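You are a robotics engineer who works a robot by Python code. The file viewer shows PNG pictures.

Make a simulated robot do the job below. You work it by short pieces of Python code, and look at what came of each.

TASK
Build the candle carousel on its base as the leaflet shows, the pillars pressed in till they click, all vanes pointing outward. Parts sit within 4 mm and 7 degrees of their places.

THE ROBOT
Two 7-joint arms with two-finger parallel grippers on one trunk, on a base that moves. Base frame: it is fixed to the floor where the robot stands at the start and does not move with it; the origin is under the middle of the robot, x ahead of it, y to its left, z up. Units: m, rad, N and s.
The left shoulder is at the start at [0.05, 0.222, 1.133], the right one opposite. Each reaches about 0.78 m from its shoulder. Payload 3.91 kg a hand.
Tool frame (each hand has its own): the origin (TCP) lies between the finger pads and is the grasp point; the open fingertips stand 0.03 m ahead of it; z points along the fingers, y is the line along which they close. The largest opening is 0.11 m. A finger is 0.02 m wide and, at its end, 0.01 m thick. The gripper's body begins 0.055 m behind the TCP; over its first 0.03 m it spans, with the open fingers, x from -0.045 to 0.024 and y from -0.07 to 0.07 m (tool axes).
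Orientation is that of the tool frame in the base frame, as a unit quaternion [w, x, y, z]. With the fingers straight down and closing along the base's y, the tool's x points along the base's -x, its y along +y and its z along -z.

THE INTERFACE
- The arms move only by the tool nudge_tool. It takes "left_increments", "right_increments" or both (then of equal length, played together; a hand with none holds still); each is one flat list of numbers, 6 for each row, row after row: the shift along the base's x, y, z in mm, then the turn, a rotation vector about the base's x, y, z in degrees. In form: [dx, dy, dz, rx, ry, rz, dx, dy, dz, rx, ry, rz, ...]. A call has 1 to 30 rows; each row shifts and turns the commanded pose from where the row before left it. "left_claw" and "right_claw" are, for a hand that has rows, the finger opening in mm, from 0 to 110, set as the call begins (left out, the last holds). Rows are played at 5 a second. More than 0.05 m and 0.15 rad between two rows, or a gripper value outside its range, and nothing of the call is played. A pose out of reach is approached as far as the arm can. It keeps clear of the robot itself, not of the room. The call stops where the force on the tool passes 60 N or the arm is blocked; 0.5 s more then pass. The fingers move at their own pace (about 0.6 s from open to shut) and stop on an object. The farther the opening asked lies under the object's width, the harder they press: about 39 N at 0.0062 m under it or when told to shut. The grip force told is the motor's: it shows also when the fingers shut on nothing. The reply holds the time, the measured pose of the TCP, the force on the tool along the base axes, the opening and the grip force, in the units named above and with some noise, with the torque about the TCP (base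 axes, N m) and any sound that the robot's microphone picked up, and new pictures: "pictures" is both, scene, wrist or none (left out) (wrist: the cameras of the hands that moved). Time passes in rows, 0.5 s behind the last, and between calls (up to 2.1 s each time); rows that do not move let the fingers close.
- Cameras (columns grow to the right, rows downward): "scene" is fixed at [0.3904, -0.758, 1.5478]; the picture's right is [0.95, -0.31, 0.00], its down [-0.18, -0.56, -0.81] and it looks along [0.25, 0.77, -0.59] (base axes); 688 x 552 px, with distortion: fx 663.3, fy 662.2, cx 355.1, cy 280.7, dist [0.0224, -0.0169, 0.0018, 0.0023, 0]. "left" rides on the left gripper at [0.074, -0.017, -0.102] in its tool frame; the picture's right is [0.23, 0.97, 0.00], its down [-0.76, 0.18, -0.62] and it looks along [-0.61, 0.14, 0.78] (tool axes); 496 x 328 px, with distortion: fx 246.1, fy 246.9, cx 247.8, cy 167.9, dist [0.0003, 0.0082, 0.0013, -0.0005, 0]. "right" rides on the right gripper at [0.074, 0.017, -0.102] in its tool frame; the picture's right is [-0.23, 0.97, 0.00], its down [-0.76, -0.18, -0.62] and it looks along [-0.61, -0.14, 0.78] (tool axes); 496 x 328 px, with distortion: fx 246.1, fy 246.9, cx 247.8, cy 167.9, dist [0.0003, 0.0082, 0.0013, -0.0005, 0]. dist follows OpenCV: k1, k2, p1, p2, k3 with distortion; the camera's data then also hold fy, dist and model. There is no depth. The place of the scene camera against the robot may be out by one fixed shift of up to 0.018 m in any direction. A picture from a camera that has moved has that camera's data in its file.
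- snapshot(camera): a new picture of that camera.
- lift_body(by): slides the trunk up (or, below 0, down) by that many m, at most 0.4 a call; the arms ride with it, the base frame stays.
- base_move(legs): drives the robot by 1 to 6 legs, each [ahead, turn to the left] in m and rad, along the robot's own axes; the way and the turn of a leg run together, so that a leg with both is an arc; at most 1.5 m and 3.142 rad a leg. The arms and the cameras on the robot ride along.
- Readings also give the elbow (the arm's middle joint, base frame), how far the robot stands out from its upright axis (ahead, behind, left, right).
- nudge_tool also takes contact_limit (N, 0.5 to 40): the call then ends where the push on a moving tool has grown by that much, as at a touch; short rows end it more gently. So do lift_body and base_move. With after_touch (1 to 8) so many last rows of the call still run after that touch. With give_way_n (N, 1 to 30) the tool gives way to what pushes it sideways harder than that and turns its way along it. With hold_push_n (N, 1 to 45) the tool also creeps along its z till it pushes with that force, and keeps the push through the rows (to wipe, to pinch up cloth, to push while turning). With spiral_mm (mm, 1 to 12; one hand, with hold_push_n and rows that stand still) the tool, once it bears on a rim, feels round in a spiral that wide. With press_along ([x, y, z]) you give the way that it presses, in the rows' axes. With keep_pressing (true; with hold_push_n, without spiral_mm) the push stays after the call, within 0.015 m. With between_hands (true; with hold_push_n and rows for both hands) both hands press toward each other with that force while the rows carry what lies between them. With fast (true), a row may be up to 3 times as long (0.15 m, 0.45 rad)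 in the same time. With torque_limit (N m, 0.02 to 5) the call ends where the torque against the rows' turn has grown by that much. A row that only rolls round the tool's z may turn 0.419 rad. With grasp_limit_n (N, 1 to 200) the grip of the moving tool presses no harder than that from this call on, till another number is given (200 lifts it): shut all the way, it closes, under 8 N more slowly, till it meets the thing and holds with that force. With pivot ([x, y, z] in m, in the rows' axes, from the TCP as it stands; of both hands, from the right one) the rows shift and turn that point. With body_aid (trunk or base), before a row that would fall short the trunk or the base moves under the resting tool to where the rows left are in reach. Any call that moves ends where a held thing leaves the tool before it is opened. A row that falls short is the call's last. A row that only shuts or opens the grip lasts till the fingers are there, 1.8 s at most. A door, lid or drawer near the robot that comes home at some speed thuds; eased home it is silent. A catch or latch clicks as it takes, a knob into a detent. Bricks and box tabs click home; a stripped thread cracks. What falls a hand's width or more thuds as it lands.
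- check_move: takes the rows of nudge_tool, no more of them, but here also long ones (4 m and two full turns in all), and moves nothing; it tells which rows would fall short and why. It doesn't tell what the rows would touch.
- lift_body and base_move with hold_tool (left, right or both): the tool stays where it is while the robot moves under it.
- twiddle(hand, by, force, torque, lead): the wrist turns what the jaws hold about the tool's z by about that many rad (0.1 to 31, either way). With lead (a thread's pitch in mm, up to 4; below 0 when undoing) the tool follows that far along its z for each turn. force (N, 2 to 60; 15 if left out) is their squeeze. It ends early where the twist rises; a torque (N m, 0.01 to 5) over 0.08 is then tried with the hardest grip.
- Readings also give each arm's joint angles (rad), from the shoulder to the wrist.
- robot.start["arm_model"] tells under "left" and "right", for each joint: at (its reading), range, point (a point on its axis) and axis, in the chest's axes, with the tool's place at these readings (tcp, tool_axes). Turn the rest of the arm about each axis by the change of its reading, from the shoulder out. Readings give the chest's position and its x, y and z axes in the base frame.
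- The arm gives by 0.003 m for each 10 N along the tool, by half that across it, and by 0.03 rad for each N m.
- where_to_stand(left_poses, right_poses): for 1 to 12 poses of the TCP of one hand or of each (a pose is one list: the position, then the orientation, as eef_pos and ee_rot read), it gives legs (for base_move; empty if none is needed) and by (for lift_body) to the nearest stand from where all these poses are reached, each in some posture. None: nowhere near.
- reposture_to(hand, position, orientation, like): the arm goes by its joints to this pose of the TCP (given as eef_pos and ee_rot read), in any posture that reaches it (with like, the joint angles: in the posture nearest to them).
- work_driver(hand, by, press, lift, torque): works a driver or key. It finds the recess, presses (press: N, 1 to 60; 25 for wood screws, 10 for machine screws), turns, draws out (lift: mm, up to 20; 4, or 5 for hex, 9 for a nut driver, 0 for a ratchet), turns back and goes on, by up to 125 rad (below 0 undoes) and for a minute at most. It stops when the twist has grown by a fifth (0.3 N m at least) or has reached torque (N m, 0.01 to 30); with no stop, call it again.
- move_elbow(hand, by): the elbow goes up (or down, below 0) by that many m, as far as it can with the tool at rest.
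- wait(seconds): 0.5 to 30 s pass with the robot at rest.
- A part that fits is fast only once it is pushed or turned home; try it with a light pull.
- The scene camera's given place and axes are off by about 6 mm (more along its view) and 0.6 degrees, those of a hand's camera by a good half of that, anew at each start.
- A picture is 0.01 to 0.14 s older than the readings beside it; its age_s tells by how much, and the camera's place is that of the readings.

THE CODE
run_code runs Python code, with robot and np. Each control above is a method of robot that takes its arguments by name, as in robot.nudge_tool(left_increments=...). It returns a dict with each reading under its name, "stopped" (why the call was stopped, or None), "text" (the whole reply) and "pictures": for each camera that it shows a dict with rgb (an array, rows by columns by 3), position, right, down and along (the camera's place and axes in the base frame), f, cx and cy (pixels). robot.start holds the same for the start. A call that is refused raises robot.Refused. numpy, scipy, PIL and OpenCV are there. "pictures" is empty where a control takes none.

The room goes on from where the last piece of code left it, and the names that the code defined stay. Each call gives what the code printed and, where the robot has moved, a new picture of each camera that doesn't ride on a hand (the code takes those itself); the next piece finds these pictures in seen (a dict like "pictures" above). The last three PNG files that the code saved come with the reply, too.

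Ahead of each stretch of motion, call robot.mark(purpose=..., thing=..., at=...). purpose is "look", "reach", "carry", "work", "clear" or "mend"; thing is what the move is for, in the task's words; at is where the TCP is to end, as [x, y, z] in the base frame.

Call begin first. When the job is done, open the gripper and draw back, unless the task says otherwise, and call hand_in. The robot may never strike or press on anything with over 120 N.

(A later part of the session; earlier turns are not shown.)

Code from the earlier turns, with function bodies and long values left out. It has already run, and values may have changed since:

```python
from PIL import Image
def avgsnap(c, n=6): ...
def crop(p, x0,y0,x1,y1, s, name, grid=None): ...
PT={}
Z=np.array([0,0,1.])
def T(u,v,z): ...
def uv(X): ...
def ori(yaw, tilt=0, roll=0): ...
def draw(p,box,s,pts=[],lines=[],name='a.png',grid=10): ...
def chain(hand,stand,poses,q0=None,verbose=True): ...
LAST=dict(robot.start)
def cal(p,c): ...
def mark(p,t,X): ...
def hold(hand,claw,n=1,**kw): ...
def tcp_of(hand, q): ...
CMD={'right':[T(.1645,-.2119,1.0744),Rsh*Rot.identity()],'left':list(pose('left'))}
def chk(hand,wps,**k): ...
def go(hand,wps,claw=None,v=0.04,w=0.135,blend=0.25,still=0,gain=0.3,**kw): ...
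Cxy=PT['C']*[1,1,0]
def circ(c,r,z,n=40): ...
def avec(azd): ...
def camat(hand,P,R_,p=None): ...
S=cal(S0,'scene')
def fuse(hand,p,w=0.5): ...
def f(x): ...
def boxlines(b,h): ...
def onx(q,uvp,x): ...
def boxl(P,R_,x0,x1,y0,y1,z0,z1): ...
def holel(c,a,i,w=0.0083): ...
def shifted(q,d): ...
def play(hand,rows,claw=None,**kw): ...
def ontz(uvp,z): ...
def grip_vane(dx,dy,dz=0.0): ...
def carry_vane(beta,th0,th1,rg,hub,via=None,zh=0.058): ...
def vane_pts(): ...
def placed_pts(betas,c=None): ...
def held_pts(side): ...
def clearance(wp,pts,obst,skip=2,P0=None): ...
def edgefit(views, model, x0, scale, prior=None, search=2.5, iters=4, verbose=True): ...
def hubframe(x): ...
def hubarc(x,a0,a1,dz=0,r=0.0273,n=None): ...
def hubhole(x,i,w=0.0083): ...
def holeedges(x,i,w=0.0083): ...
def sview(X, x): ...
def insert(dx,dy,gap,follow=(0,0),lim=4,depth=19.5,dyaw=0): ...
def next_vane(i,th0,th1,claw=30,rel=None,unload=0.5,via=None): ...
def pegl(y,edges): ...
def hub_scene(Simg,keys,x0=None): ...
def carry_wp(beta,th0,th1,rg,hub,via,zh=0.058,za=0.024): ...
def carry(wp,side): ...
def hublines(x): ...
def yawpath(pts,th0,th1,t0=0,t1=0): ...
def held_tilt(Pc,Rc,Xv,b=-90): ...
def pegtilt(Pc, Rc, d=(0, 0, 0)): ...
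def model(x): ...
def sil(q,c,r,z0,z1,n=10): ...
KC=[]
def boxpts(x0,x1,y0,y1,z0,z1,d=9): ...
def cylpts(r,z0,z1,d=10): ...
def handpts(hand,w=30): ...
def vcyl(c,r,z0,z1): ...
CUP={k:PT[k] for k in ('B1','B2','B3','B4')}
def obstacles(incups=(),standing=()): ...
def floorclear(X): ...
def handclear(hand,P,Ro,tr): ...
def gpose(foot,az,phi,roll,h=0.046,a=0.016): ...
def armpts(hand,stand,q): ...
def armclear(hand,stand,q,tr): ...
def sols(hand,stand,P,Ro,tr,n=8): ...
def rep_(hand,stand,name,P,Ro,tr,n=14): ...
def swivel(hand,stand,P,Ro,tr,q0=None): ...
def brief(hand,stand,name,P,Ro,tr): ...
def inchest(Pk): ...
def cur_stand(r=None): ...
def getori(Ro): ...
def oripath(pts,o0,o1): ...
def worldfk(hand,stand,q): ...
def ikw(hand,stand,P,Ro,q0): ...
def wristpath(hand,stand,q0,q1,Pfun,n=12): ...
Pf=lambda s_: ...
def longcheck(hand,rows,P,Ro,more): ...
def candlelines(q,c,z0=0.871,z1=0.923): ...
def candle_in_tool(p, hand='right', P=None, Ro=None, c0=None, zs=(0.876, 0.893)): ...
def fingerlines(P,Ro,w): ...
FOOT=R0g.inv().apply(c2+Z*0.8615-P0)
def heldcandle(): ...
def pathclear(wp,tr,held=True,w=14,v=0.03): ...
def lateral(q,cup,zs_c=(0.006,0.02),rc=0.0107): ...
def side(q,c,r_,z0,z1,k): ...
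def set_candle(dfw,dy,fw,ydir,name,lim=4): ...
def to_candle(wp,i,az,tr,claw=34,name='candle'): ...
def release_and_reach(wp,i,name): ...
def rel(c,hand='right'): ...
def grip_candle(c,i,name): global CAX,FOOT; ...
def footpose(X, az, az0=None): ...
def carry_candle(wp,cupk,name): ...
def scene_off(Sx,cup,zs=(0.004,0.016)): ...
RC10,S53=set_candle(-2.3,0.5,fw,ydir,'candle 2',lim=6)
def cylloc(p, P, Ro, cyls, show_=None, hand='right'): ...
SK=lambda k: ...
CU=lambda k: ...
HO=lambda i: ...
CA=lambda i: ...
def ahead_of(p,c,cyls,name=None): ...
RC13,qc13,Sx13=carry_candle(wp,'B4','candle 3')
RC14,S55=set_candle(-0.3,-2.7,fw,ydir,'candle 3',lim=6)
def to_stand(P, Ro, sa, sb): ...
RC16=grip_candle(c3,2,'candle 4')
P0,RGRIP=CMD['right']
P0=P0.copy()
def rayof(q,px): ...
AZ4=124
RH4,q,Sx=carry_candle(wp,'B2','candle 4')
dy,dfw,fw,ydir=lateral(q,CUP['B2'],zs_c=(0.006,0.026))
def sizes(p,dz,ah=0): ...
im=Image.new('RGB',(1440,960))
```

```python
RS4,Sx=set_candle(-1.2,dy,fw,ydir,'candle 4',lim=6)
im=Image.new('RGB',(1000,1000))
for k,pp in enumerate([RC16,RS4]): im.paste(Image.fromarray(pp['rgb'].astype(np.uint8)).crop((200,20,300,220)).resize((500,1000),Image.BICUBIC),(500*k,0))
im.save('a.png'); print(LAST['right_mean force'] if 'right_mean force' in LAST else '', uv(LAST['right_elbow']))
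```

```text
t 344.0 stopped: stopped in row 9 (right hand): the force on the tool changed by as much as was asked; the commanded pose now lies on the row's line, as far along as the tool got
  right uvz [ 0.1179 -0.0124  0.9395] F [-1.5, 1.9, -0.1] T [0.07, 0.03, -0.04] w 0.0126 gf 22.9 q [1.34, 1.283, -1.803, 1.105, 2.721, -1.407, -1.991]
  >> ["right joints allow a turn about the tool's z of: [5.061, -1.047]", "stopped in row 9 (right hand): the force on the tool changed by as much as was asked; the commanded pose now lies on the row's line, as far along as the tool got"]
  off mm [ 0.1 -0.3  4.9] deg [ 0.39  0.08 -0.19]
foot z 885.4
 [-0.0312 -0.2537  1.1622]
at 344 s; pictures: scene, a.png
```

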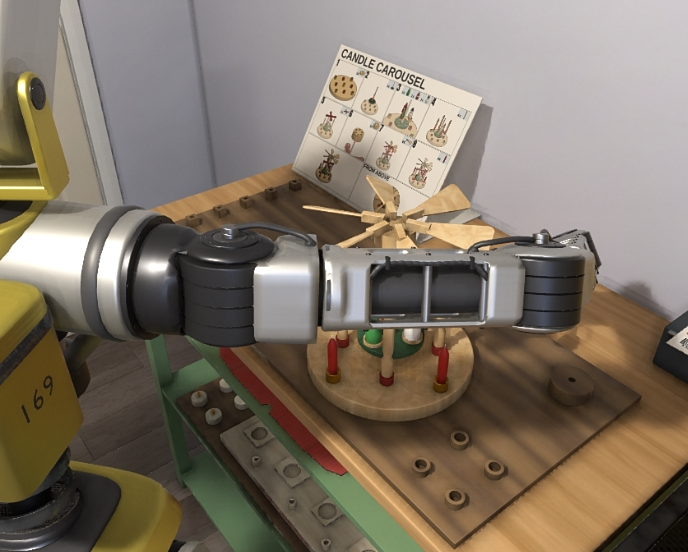

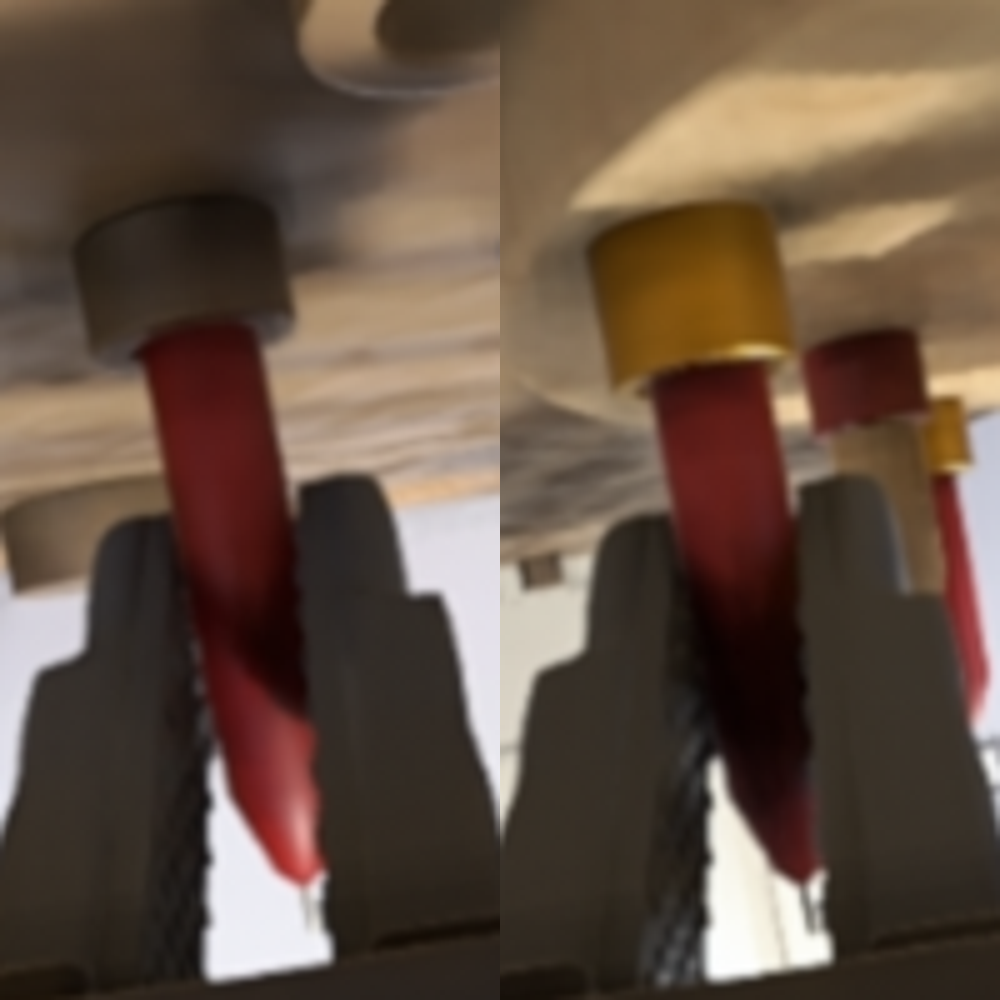

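```python
q=fuse('right',RS4); P,Ro=CMD['right']
tr5=obstacles(('B1','B3','B4'),())
tgt=np.vstack([[Cxy*[1,1,0]+0.125*avec(a)+Z*0.885 for a in range(0,360,30)],[Cxy*[1,1,0]+0.135*avec(a)+Z*1.1 for a in range(0,360,30)],[Cxy*[1,1,0]+Z*0.98]])
def occl(qj):
    pts=armpts('right',cur_stand(),qj); X=np.vstack([np.linspace(pts[i],pts[i+1],12) for i in range(1,len(pts)-1)]); m=1
    for t_ in tgt:
        d=t_-S['position']; d/=np.linalg.norm(d); e=X-S['position']; m=min(m,np.linalg.norm(e-np.outer(e@d,d),axis=1).min())
    return m
qq=np.array(LAST['right_joint angles'])
for (u_,v_,z_,az,ph) in [(-0.08,-0.33,1.02,75,50),(-0.14,-0.36,1.03,65,50),(-0.16,-0.36,1.03,55,45),(-0.2,-0.38,1.03,55,45)]:
    wpR=[(P-avec(AZ4)*0.052+Z*0.006,None,0.02),(T(0.135,-0.19,0.99),ori(110,55,0),0.035),(T(u_,v_,z_),ori(az,ph,0),0.04)]
    qe=chain('right',cur_stand(),[(str(i),w[0],w[1] or Ro) for i,w in enumerate(wpR)],qq)
    print('occl',round(occl(qe),3)); chk('right',wpR,v=0.04); pathclear(wpR,tr5,held=False,w=34,v=0.04)
```

```text
fused [117.5 -13.  939.2]
  0          err 0.2/0.2 [ 1.33  1.23 -1.8   0.86  2.74 -1.58 -2.08] [-0.03 -0.25  1.16]
  1          err 0.0/0.0 [ 1.39  1.59 -1.78  0.96  2.7  -1.63 -2.01] [-0.09 -0.33  1.18]
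  2          err 13.5/13.5 [ 1.13  2.54 -1.86  1.7   2.83 -1.28 -2.02] [-0.33 -0.39  1.28]
occl 0.006
16 rows: every row is in reach
hand [18 22 32 39 48 61 79 86 78 70 66 67 73 79 83 85]
candle [0 0 0 0 0 0 0 0 0 0 0 0 0 0 0 0]
arm [ 44  51  57  62  78  95 107 120 135 144 149 155 162 168 170 169] [ 1.13  2.54 -1.86  1.7   2.83 -1.28 -2.02]
  0          err 0.2/0.2 [ 1.33  1.23 -1.8   0.86  2.74 -1.58 -2.08] [-0.03 -0.25  1.16]
  1          err 0.0/0.0 [ 1.39  1.59 -1.78  0.96  2.7  -1.63 -2.01] [-0.09 -0.33  1.18]
  2          err 61.7/61.7 [ 1.14  2.54 -1.96  1.53  2.83 -1.45 -2.05] [-0.34 -0.39  1.28]
occl 0.005
17 rows: every row is in reach
hand [18 22 34 40 51 65 86 83 75 68 67 70 76 83 89 93 94]
candle [0 0 0 0 0 0 0 0 0 0 0 0 0 0 0 0 0]
arm [ 44  52  57  64  82  98 111 126 141 146 152 159 165 168 165 163 162] [ 1.14  2.54 -1.96  1.53  2.83 -1.45 -2.05]
  0          err 0.2/0.2 [ 1.33  1.23 -1.8   0.86  2.74 -1.58 -2.08] [-0.03 -0.25  1.16]
  1          err 0.0/0.0 [ 1.39  1.59 -1.78  0.96  2.7  -1.63 -2.01] [-0.09 -0.33  1.18]
  2          err 89.1/89.1 [ 1.05  2.54 -1.98  1.58  2.83 -1.35 -1.95] [-0.33 -0.38  1.3 ]
occl 0.007
18 rows: every row is in reach
hand [18 22 33 40 49 62 81 86 78 73 71 72 78 85 92 97 91 89]
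candle [0 0 0 0 0 0 0 0 0 0 0 0 0 0 0 0 0 0]
arm [ 44  51  57  63  79  96 108 122 138 147 153 160 168 173 169 166 165 165] [ 1.05  2.54 -1.98  1.58  2.83 -1.35 -1.95]
  0          err 0.2/0.2 [ 1.33  1.23 -1.8   0.86  2.74 -1.58 -2.08] [-0.03 -0.25  1.16]
  1          err 0.0/0.0 [ 1.39  1.59 -1.78  0.96  2.7  -1.63 -2.01] [-0.09 -0.33  1.18]
  2          err 100.4/100.4 [ 1.06  2.54 -2.09  1.45  2.83 -1.49 -2.09] [-0.33 -0.38  1.3 ]
occl 0.004
19 rows: every row is in reach
hand [18 22 33 40 50 63 82 85 77 71 68 69 75 81 87 94 87 84 83]
candle [0 0 0 0 0 0 0 0 0 0 0 0 0 0 0 0 0 0 0]
arm [ 44  52  57  63  80  96 109 123 138 146 151 158 164 170 165 162 159 159 159] [ 1.06  2.54 -2.09  1.45  2.83 -1.49 -2.09]
at 344 s; pictures: scene
```

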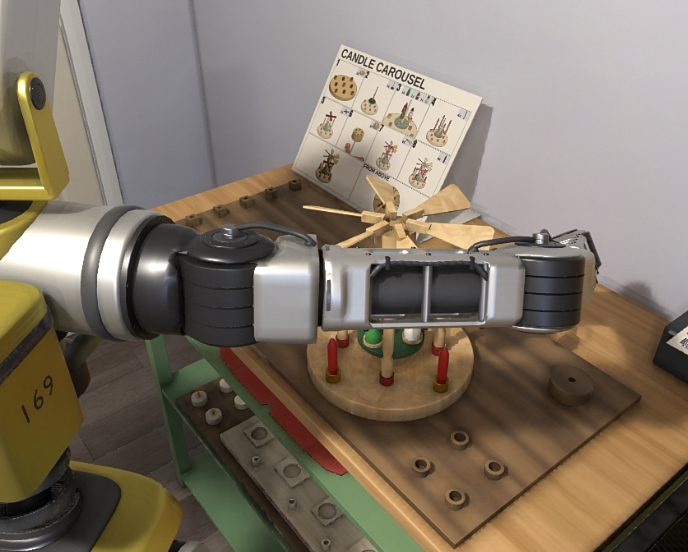

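```python
P,Ro=CMD['right']
wpR=[(P-avec(AZ4)*0.052+Z*0.006,None,0.018),(T(0.135,-0.19,0.99),ori(112,57,0),0.035),(T(0.0,-0.325,1.012),ori(88,64,0),0.04)]
qe=chain('right',cur_stand(),[(str(i),w[0],w[1] or Ro) for i,w in enumerate(wpR)],np.array(LAST['right_joint angles']))
ok=chk('right',wpR,v=0.04); pathclear(wpR,tr5,held=False,w=34,v=0.04)
if ok:
    mark('clear','candle 4',wpR[-1][0])
    r=hold('right',34,1)
    r=go('right',wpR,v=0.04); print('elbow',uv(r['right_elbow']))
    RF=avgsnap('right',10); SF=avgsnap('scene',8)
    Image.fromarray(RF['rgb'].astype(np.uint8)[::-1,::-1]).resize((1488,984),Image.BICUBIC).save('a.png')
```

```text
0          err 0.2/0.2 [ 1.33  1.23 -1.8   0.86  2.74 -1.58 -2.08] [-0.03 -0.25  1.16]
  1          err 0.0/0.0 [ 1.37  1.55 -1.79  0.9   2.74 -1.69 -2.05] [-0.08 -0.32  1.18]
  2          err 0.0/0.1 [ 1.45  2.23 -1.91  1.31  2.83 -1.59 -2.03] [-0.26 -0.4   1.2 ]
14 rows: every row is in reach
hand [18 21 31 38 47 58 75 82 66 53 44 45 47 47]
candle [0 0 0 0 0 0 0 0 0 0 0 0 0 0]
arm [ 44  51  57  60  74  90 102 115 129 126 127 127 127 127] [ 1.45  2.23 -1.91  1.31  2.83 -1.59 -2.03]
t 344.6 stopped: None
  right uvz [ 0.1188 -0.0159  0.9388] F [-0.3, -1.1, -0.5] T [-0.02, -0.02, 0.04] w 0.0341 gf 0.1 q [1.342, 1.281, -1.805, 1.1, 2.717, -1.414, -1.986]
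  >> ["right joints allow a turn about the tool's z of: [5.061, -1.047]"]
t 347.8 stopped: None
  right uvz [ 0.0026 -0.3286  1.0112] F [-0.1, -0.2, -0.1] T [0.0, 0.05, -0.01] w 0.0341 gf 0.1 q [1.686, 2.262, -1.89, 1.26, 2.634, -1.684, -1.899]
  >> ["right joints allow a turn about the tool's z of: [5.061, -1.396]"]
  off mm [ 2.6 -3.6 -0.8] deg [-0.42 -0.03  0.13]
elbow [-0.2633 -0.404   1.1644]
at 348 s; pictures: scene, a.png
```

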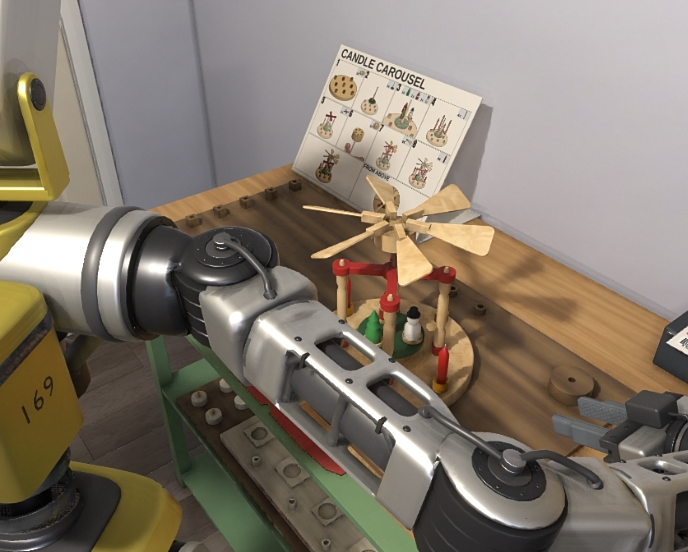

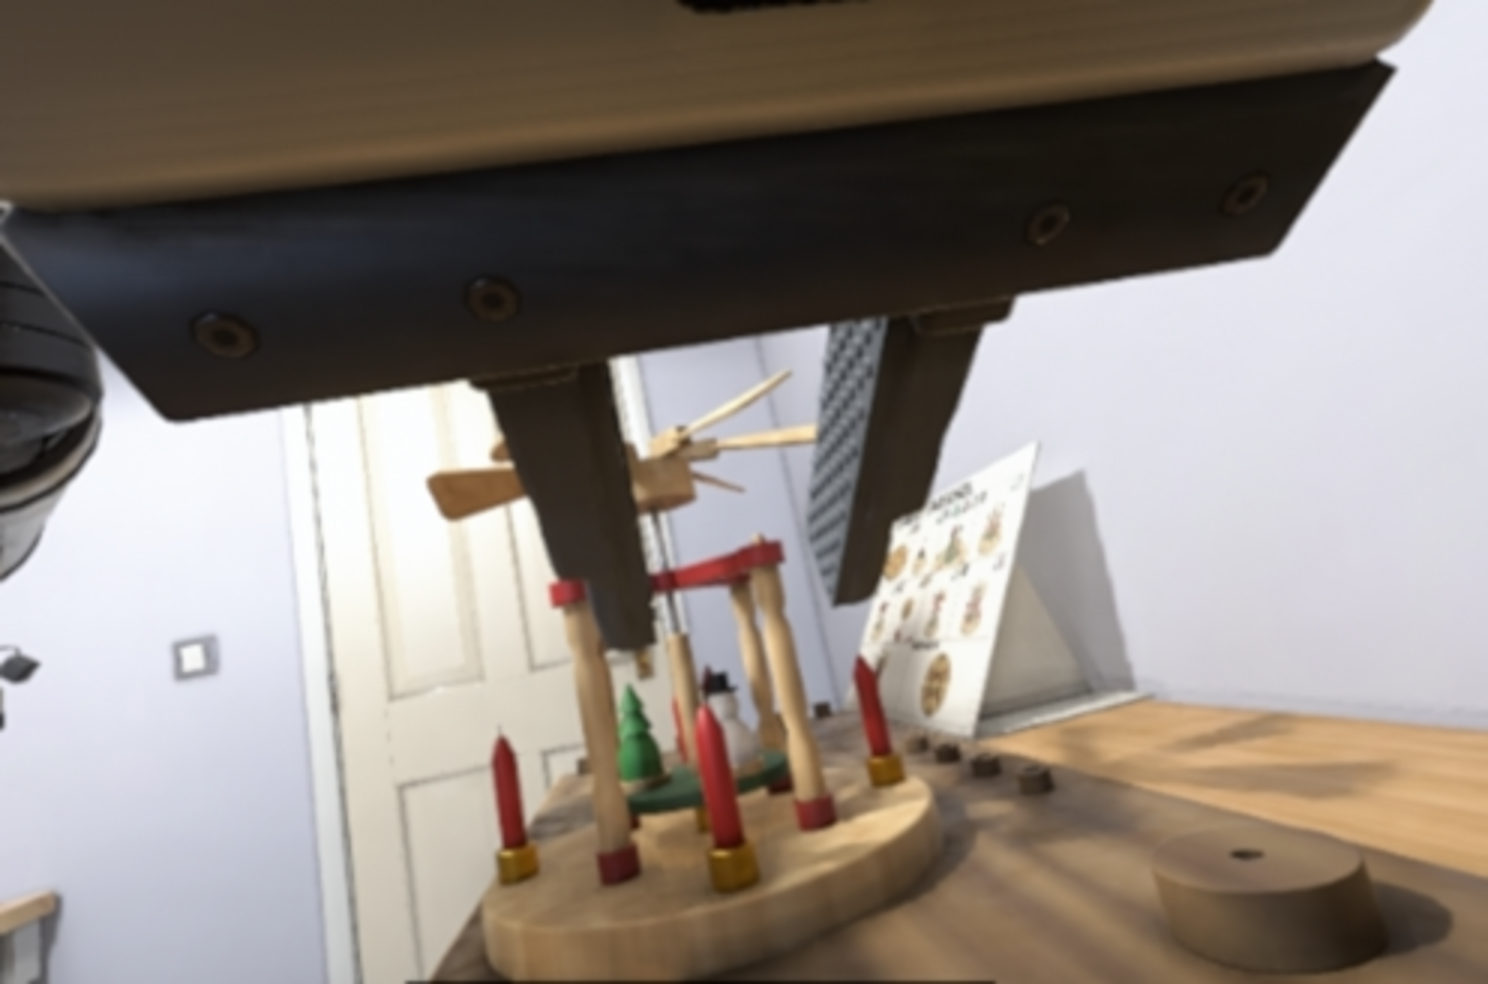

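```python
Pc,Rc=tcp_of('right',cal(RF,'right'))
Pn,Rn=cylloc(RF,Pc,Rc,[CU('B2'),CU('B3'),CU('B4'),SK('R3'),SK('R4')])
q=camat('right',Pn,Rn,RF)
for k in ('B2','B3','B4'):
    d=CUP[k]-q['position']; d[2]=0; d/=np.linalg.norm(d); s_=np.cross(d,Z); o=[]
    for z0,z1 in [(0.904,0.916),(0.932,0.946)]:
        o.append(edgefit([q],lambda x:[(0,l) for l in sil(q,CUP[k]+s_*x[0]/1e3,x[1]/1e3,z0,z1)],[0,6.5],[1,1],prior=[3,0.5],search=2.0,verbose=False)[0])
    print(k,'side offsets mm',np.round(o,2),'lean deg %.1f'%np.degrees((o[1]-o[0])/29))
ln=[]
for k in CUP: ln+=sil(q,CUP[k],0.0065,0.9,0.95)+[circ(CUP[k],0.002,0.8845+0.079)]
draw(q,(180,0,350,130),8,lines=ln,name='a.png',grid=50)
crop(SF,285,160,505,400,5,'b.png',50)
crop(SF,285,35,495,235,6,'c.png',50)
```

```text
rms px 0.18 n 78
camera shift [-1.71 -0.5  -0.22 -0.41 -0.19 -0.3  -0.33 -0.2 ] tcp [   1.  -328.9 1010.9] was [   2.3 -328.3 1010.9]
B2 side offsets mm [0.14 0.38] lean deg 0.5
B3 side offsets mm [-0.38 -0.16] lean deg 0.4
B4 side offsets mm [0.02 0.15] lean deg 0.3
at 348 s; pictures: a.png, b.png, c.png
```

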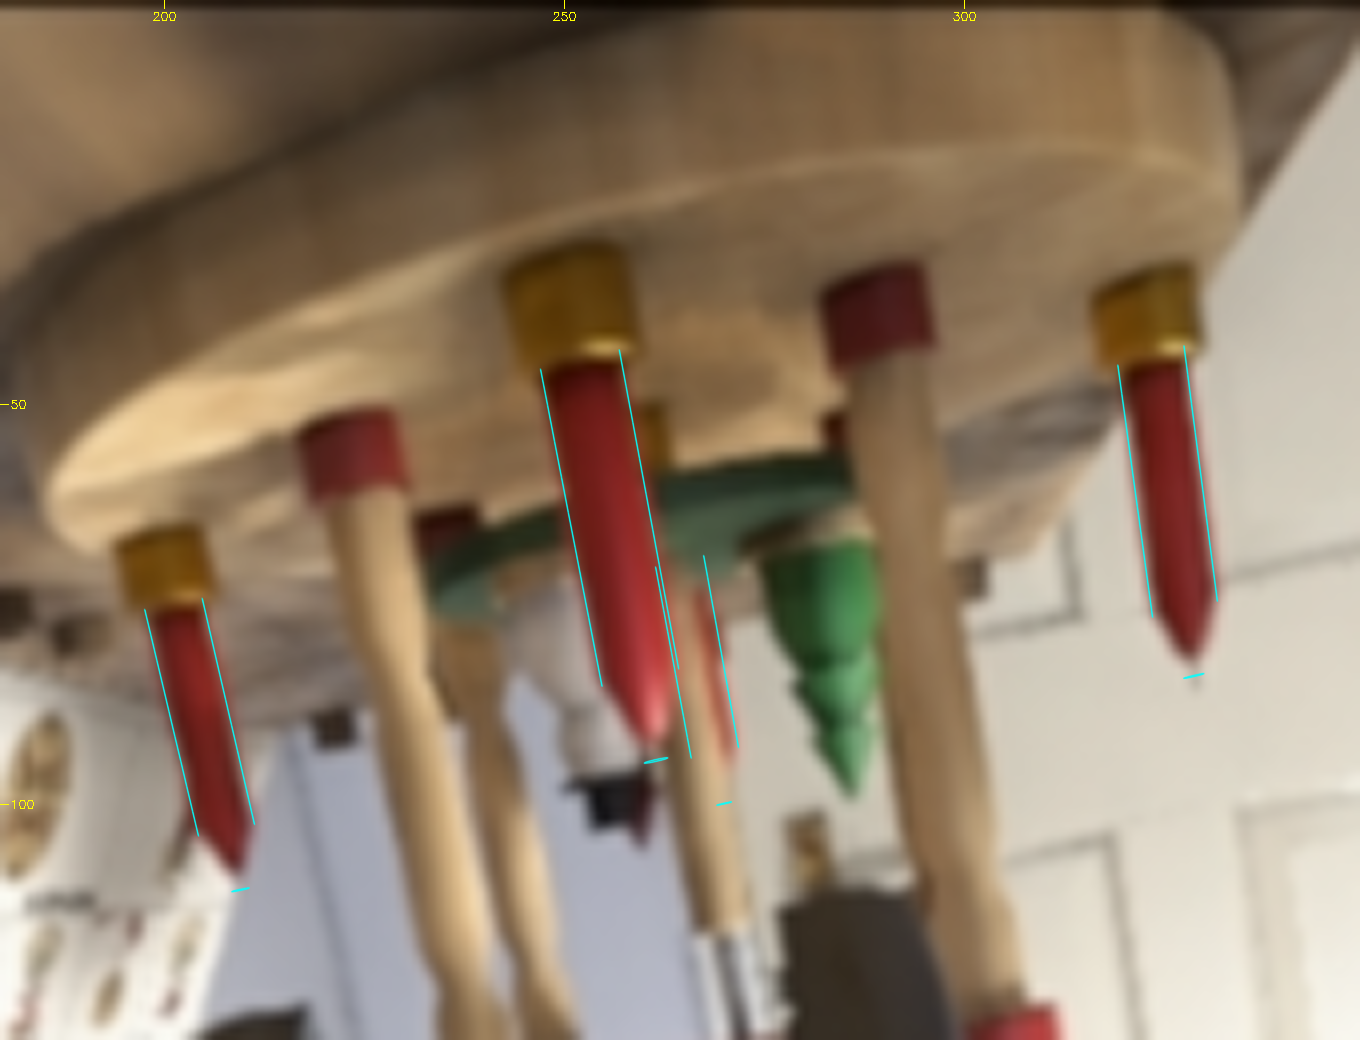

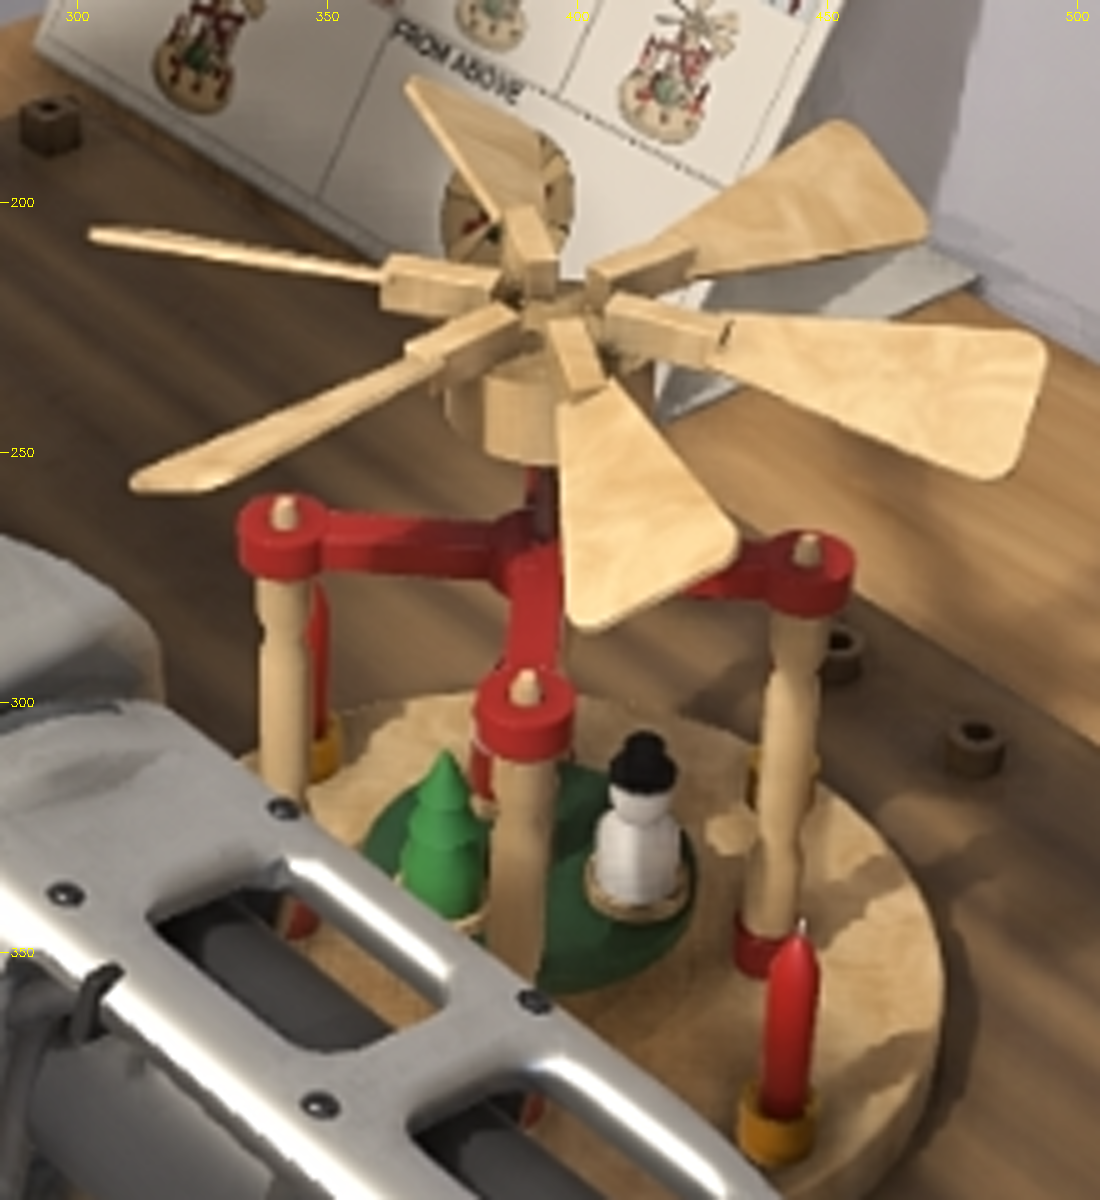

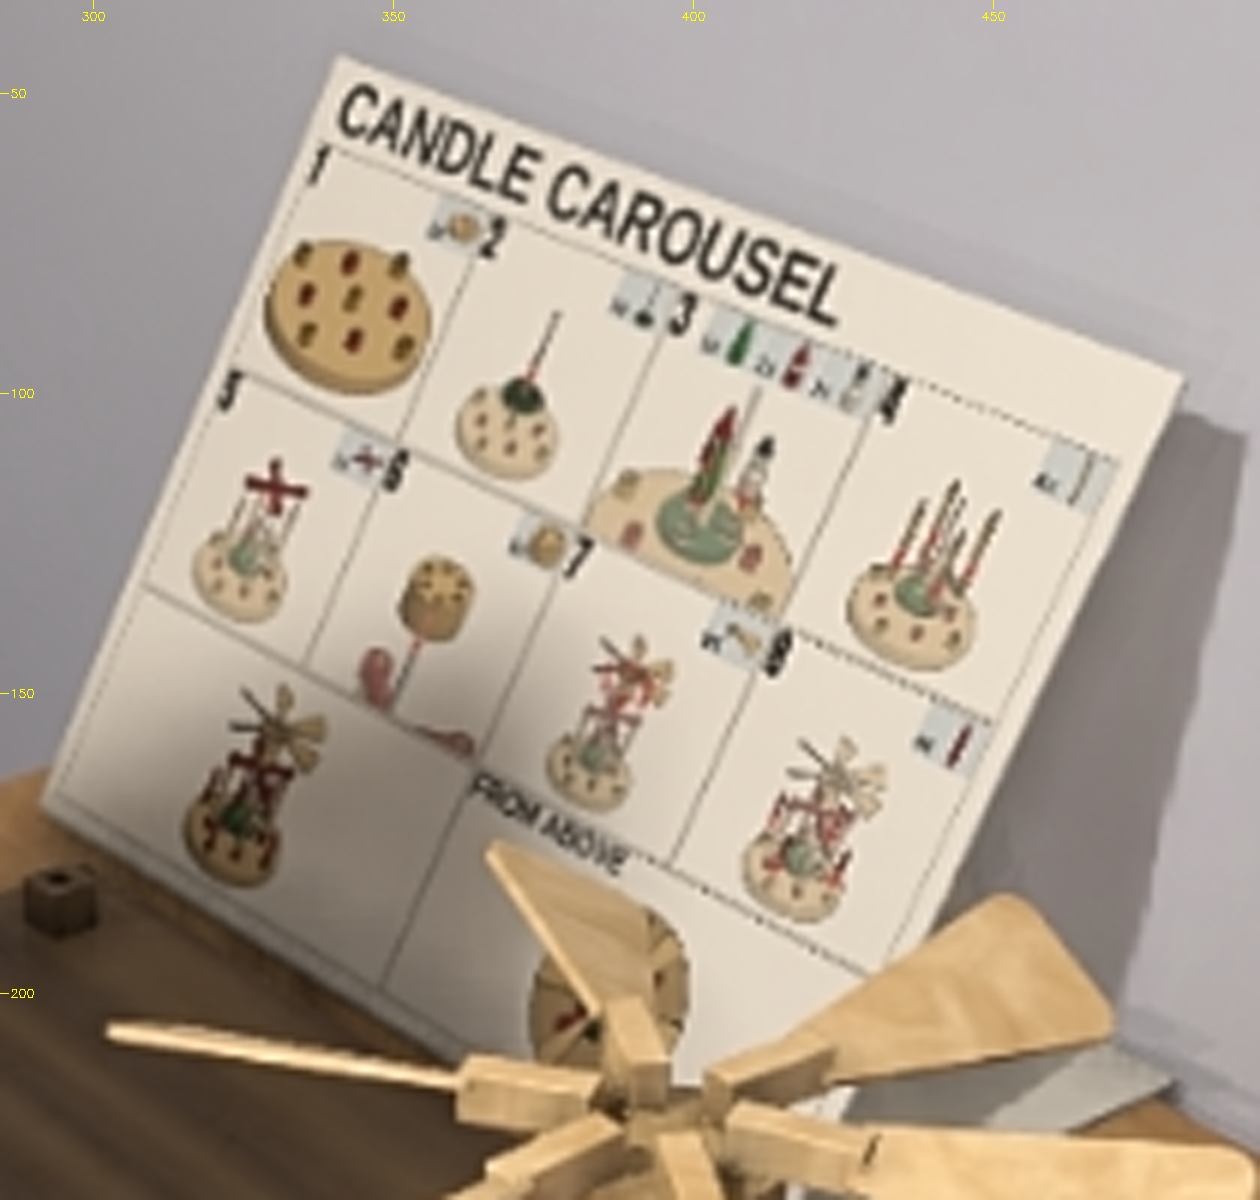

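Request:
hand_in()

```text
Handed in.
```

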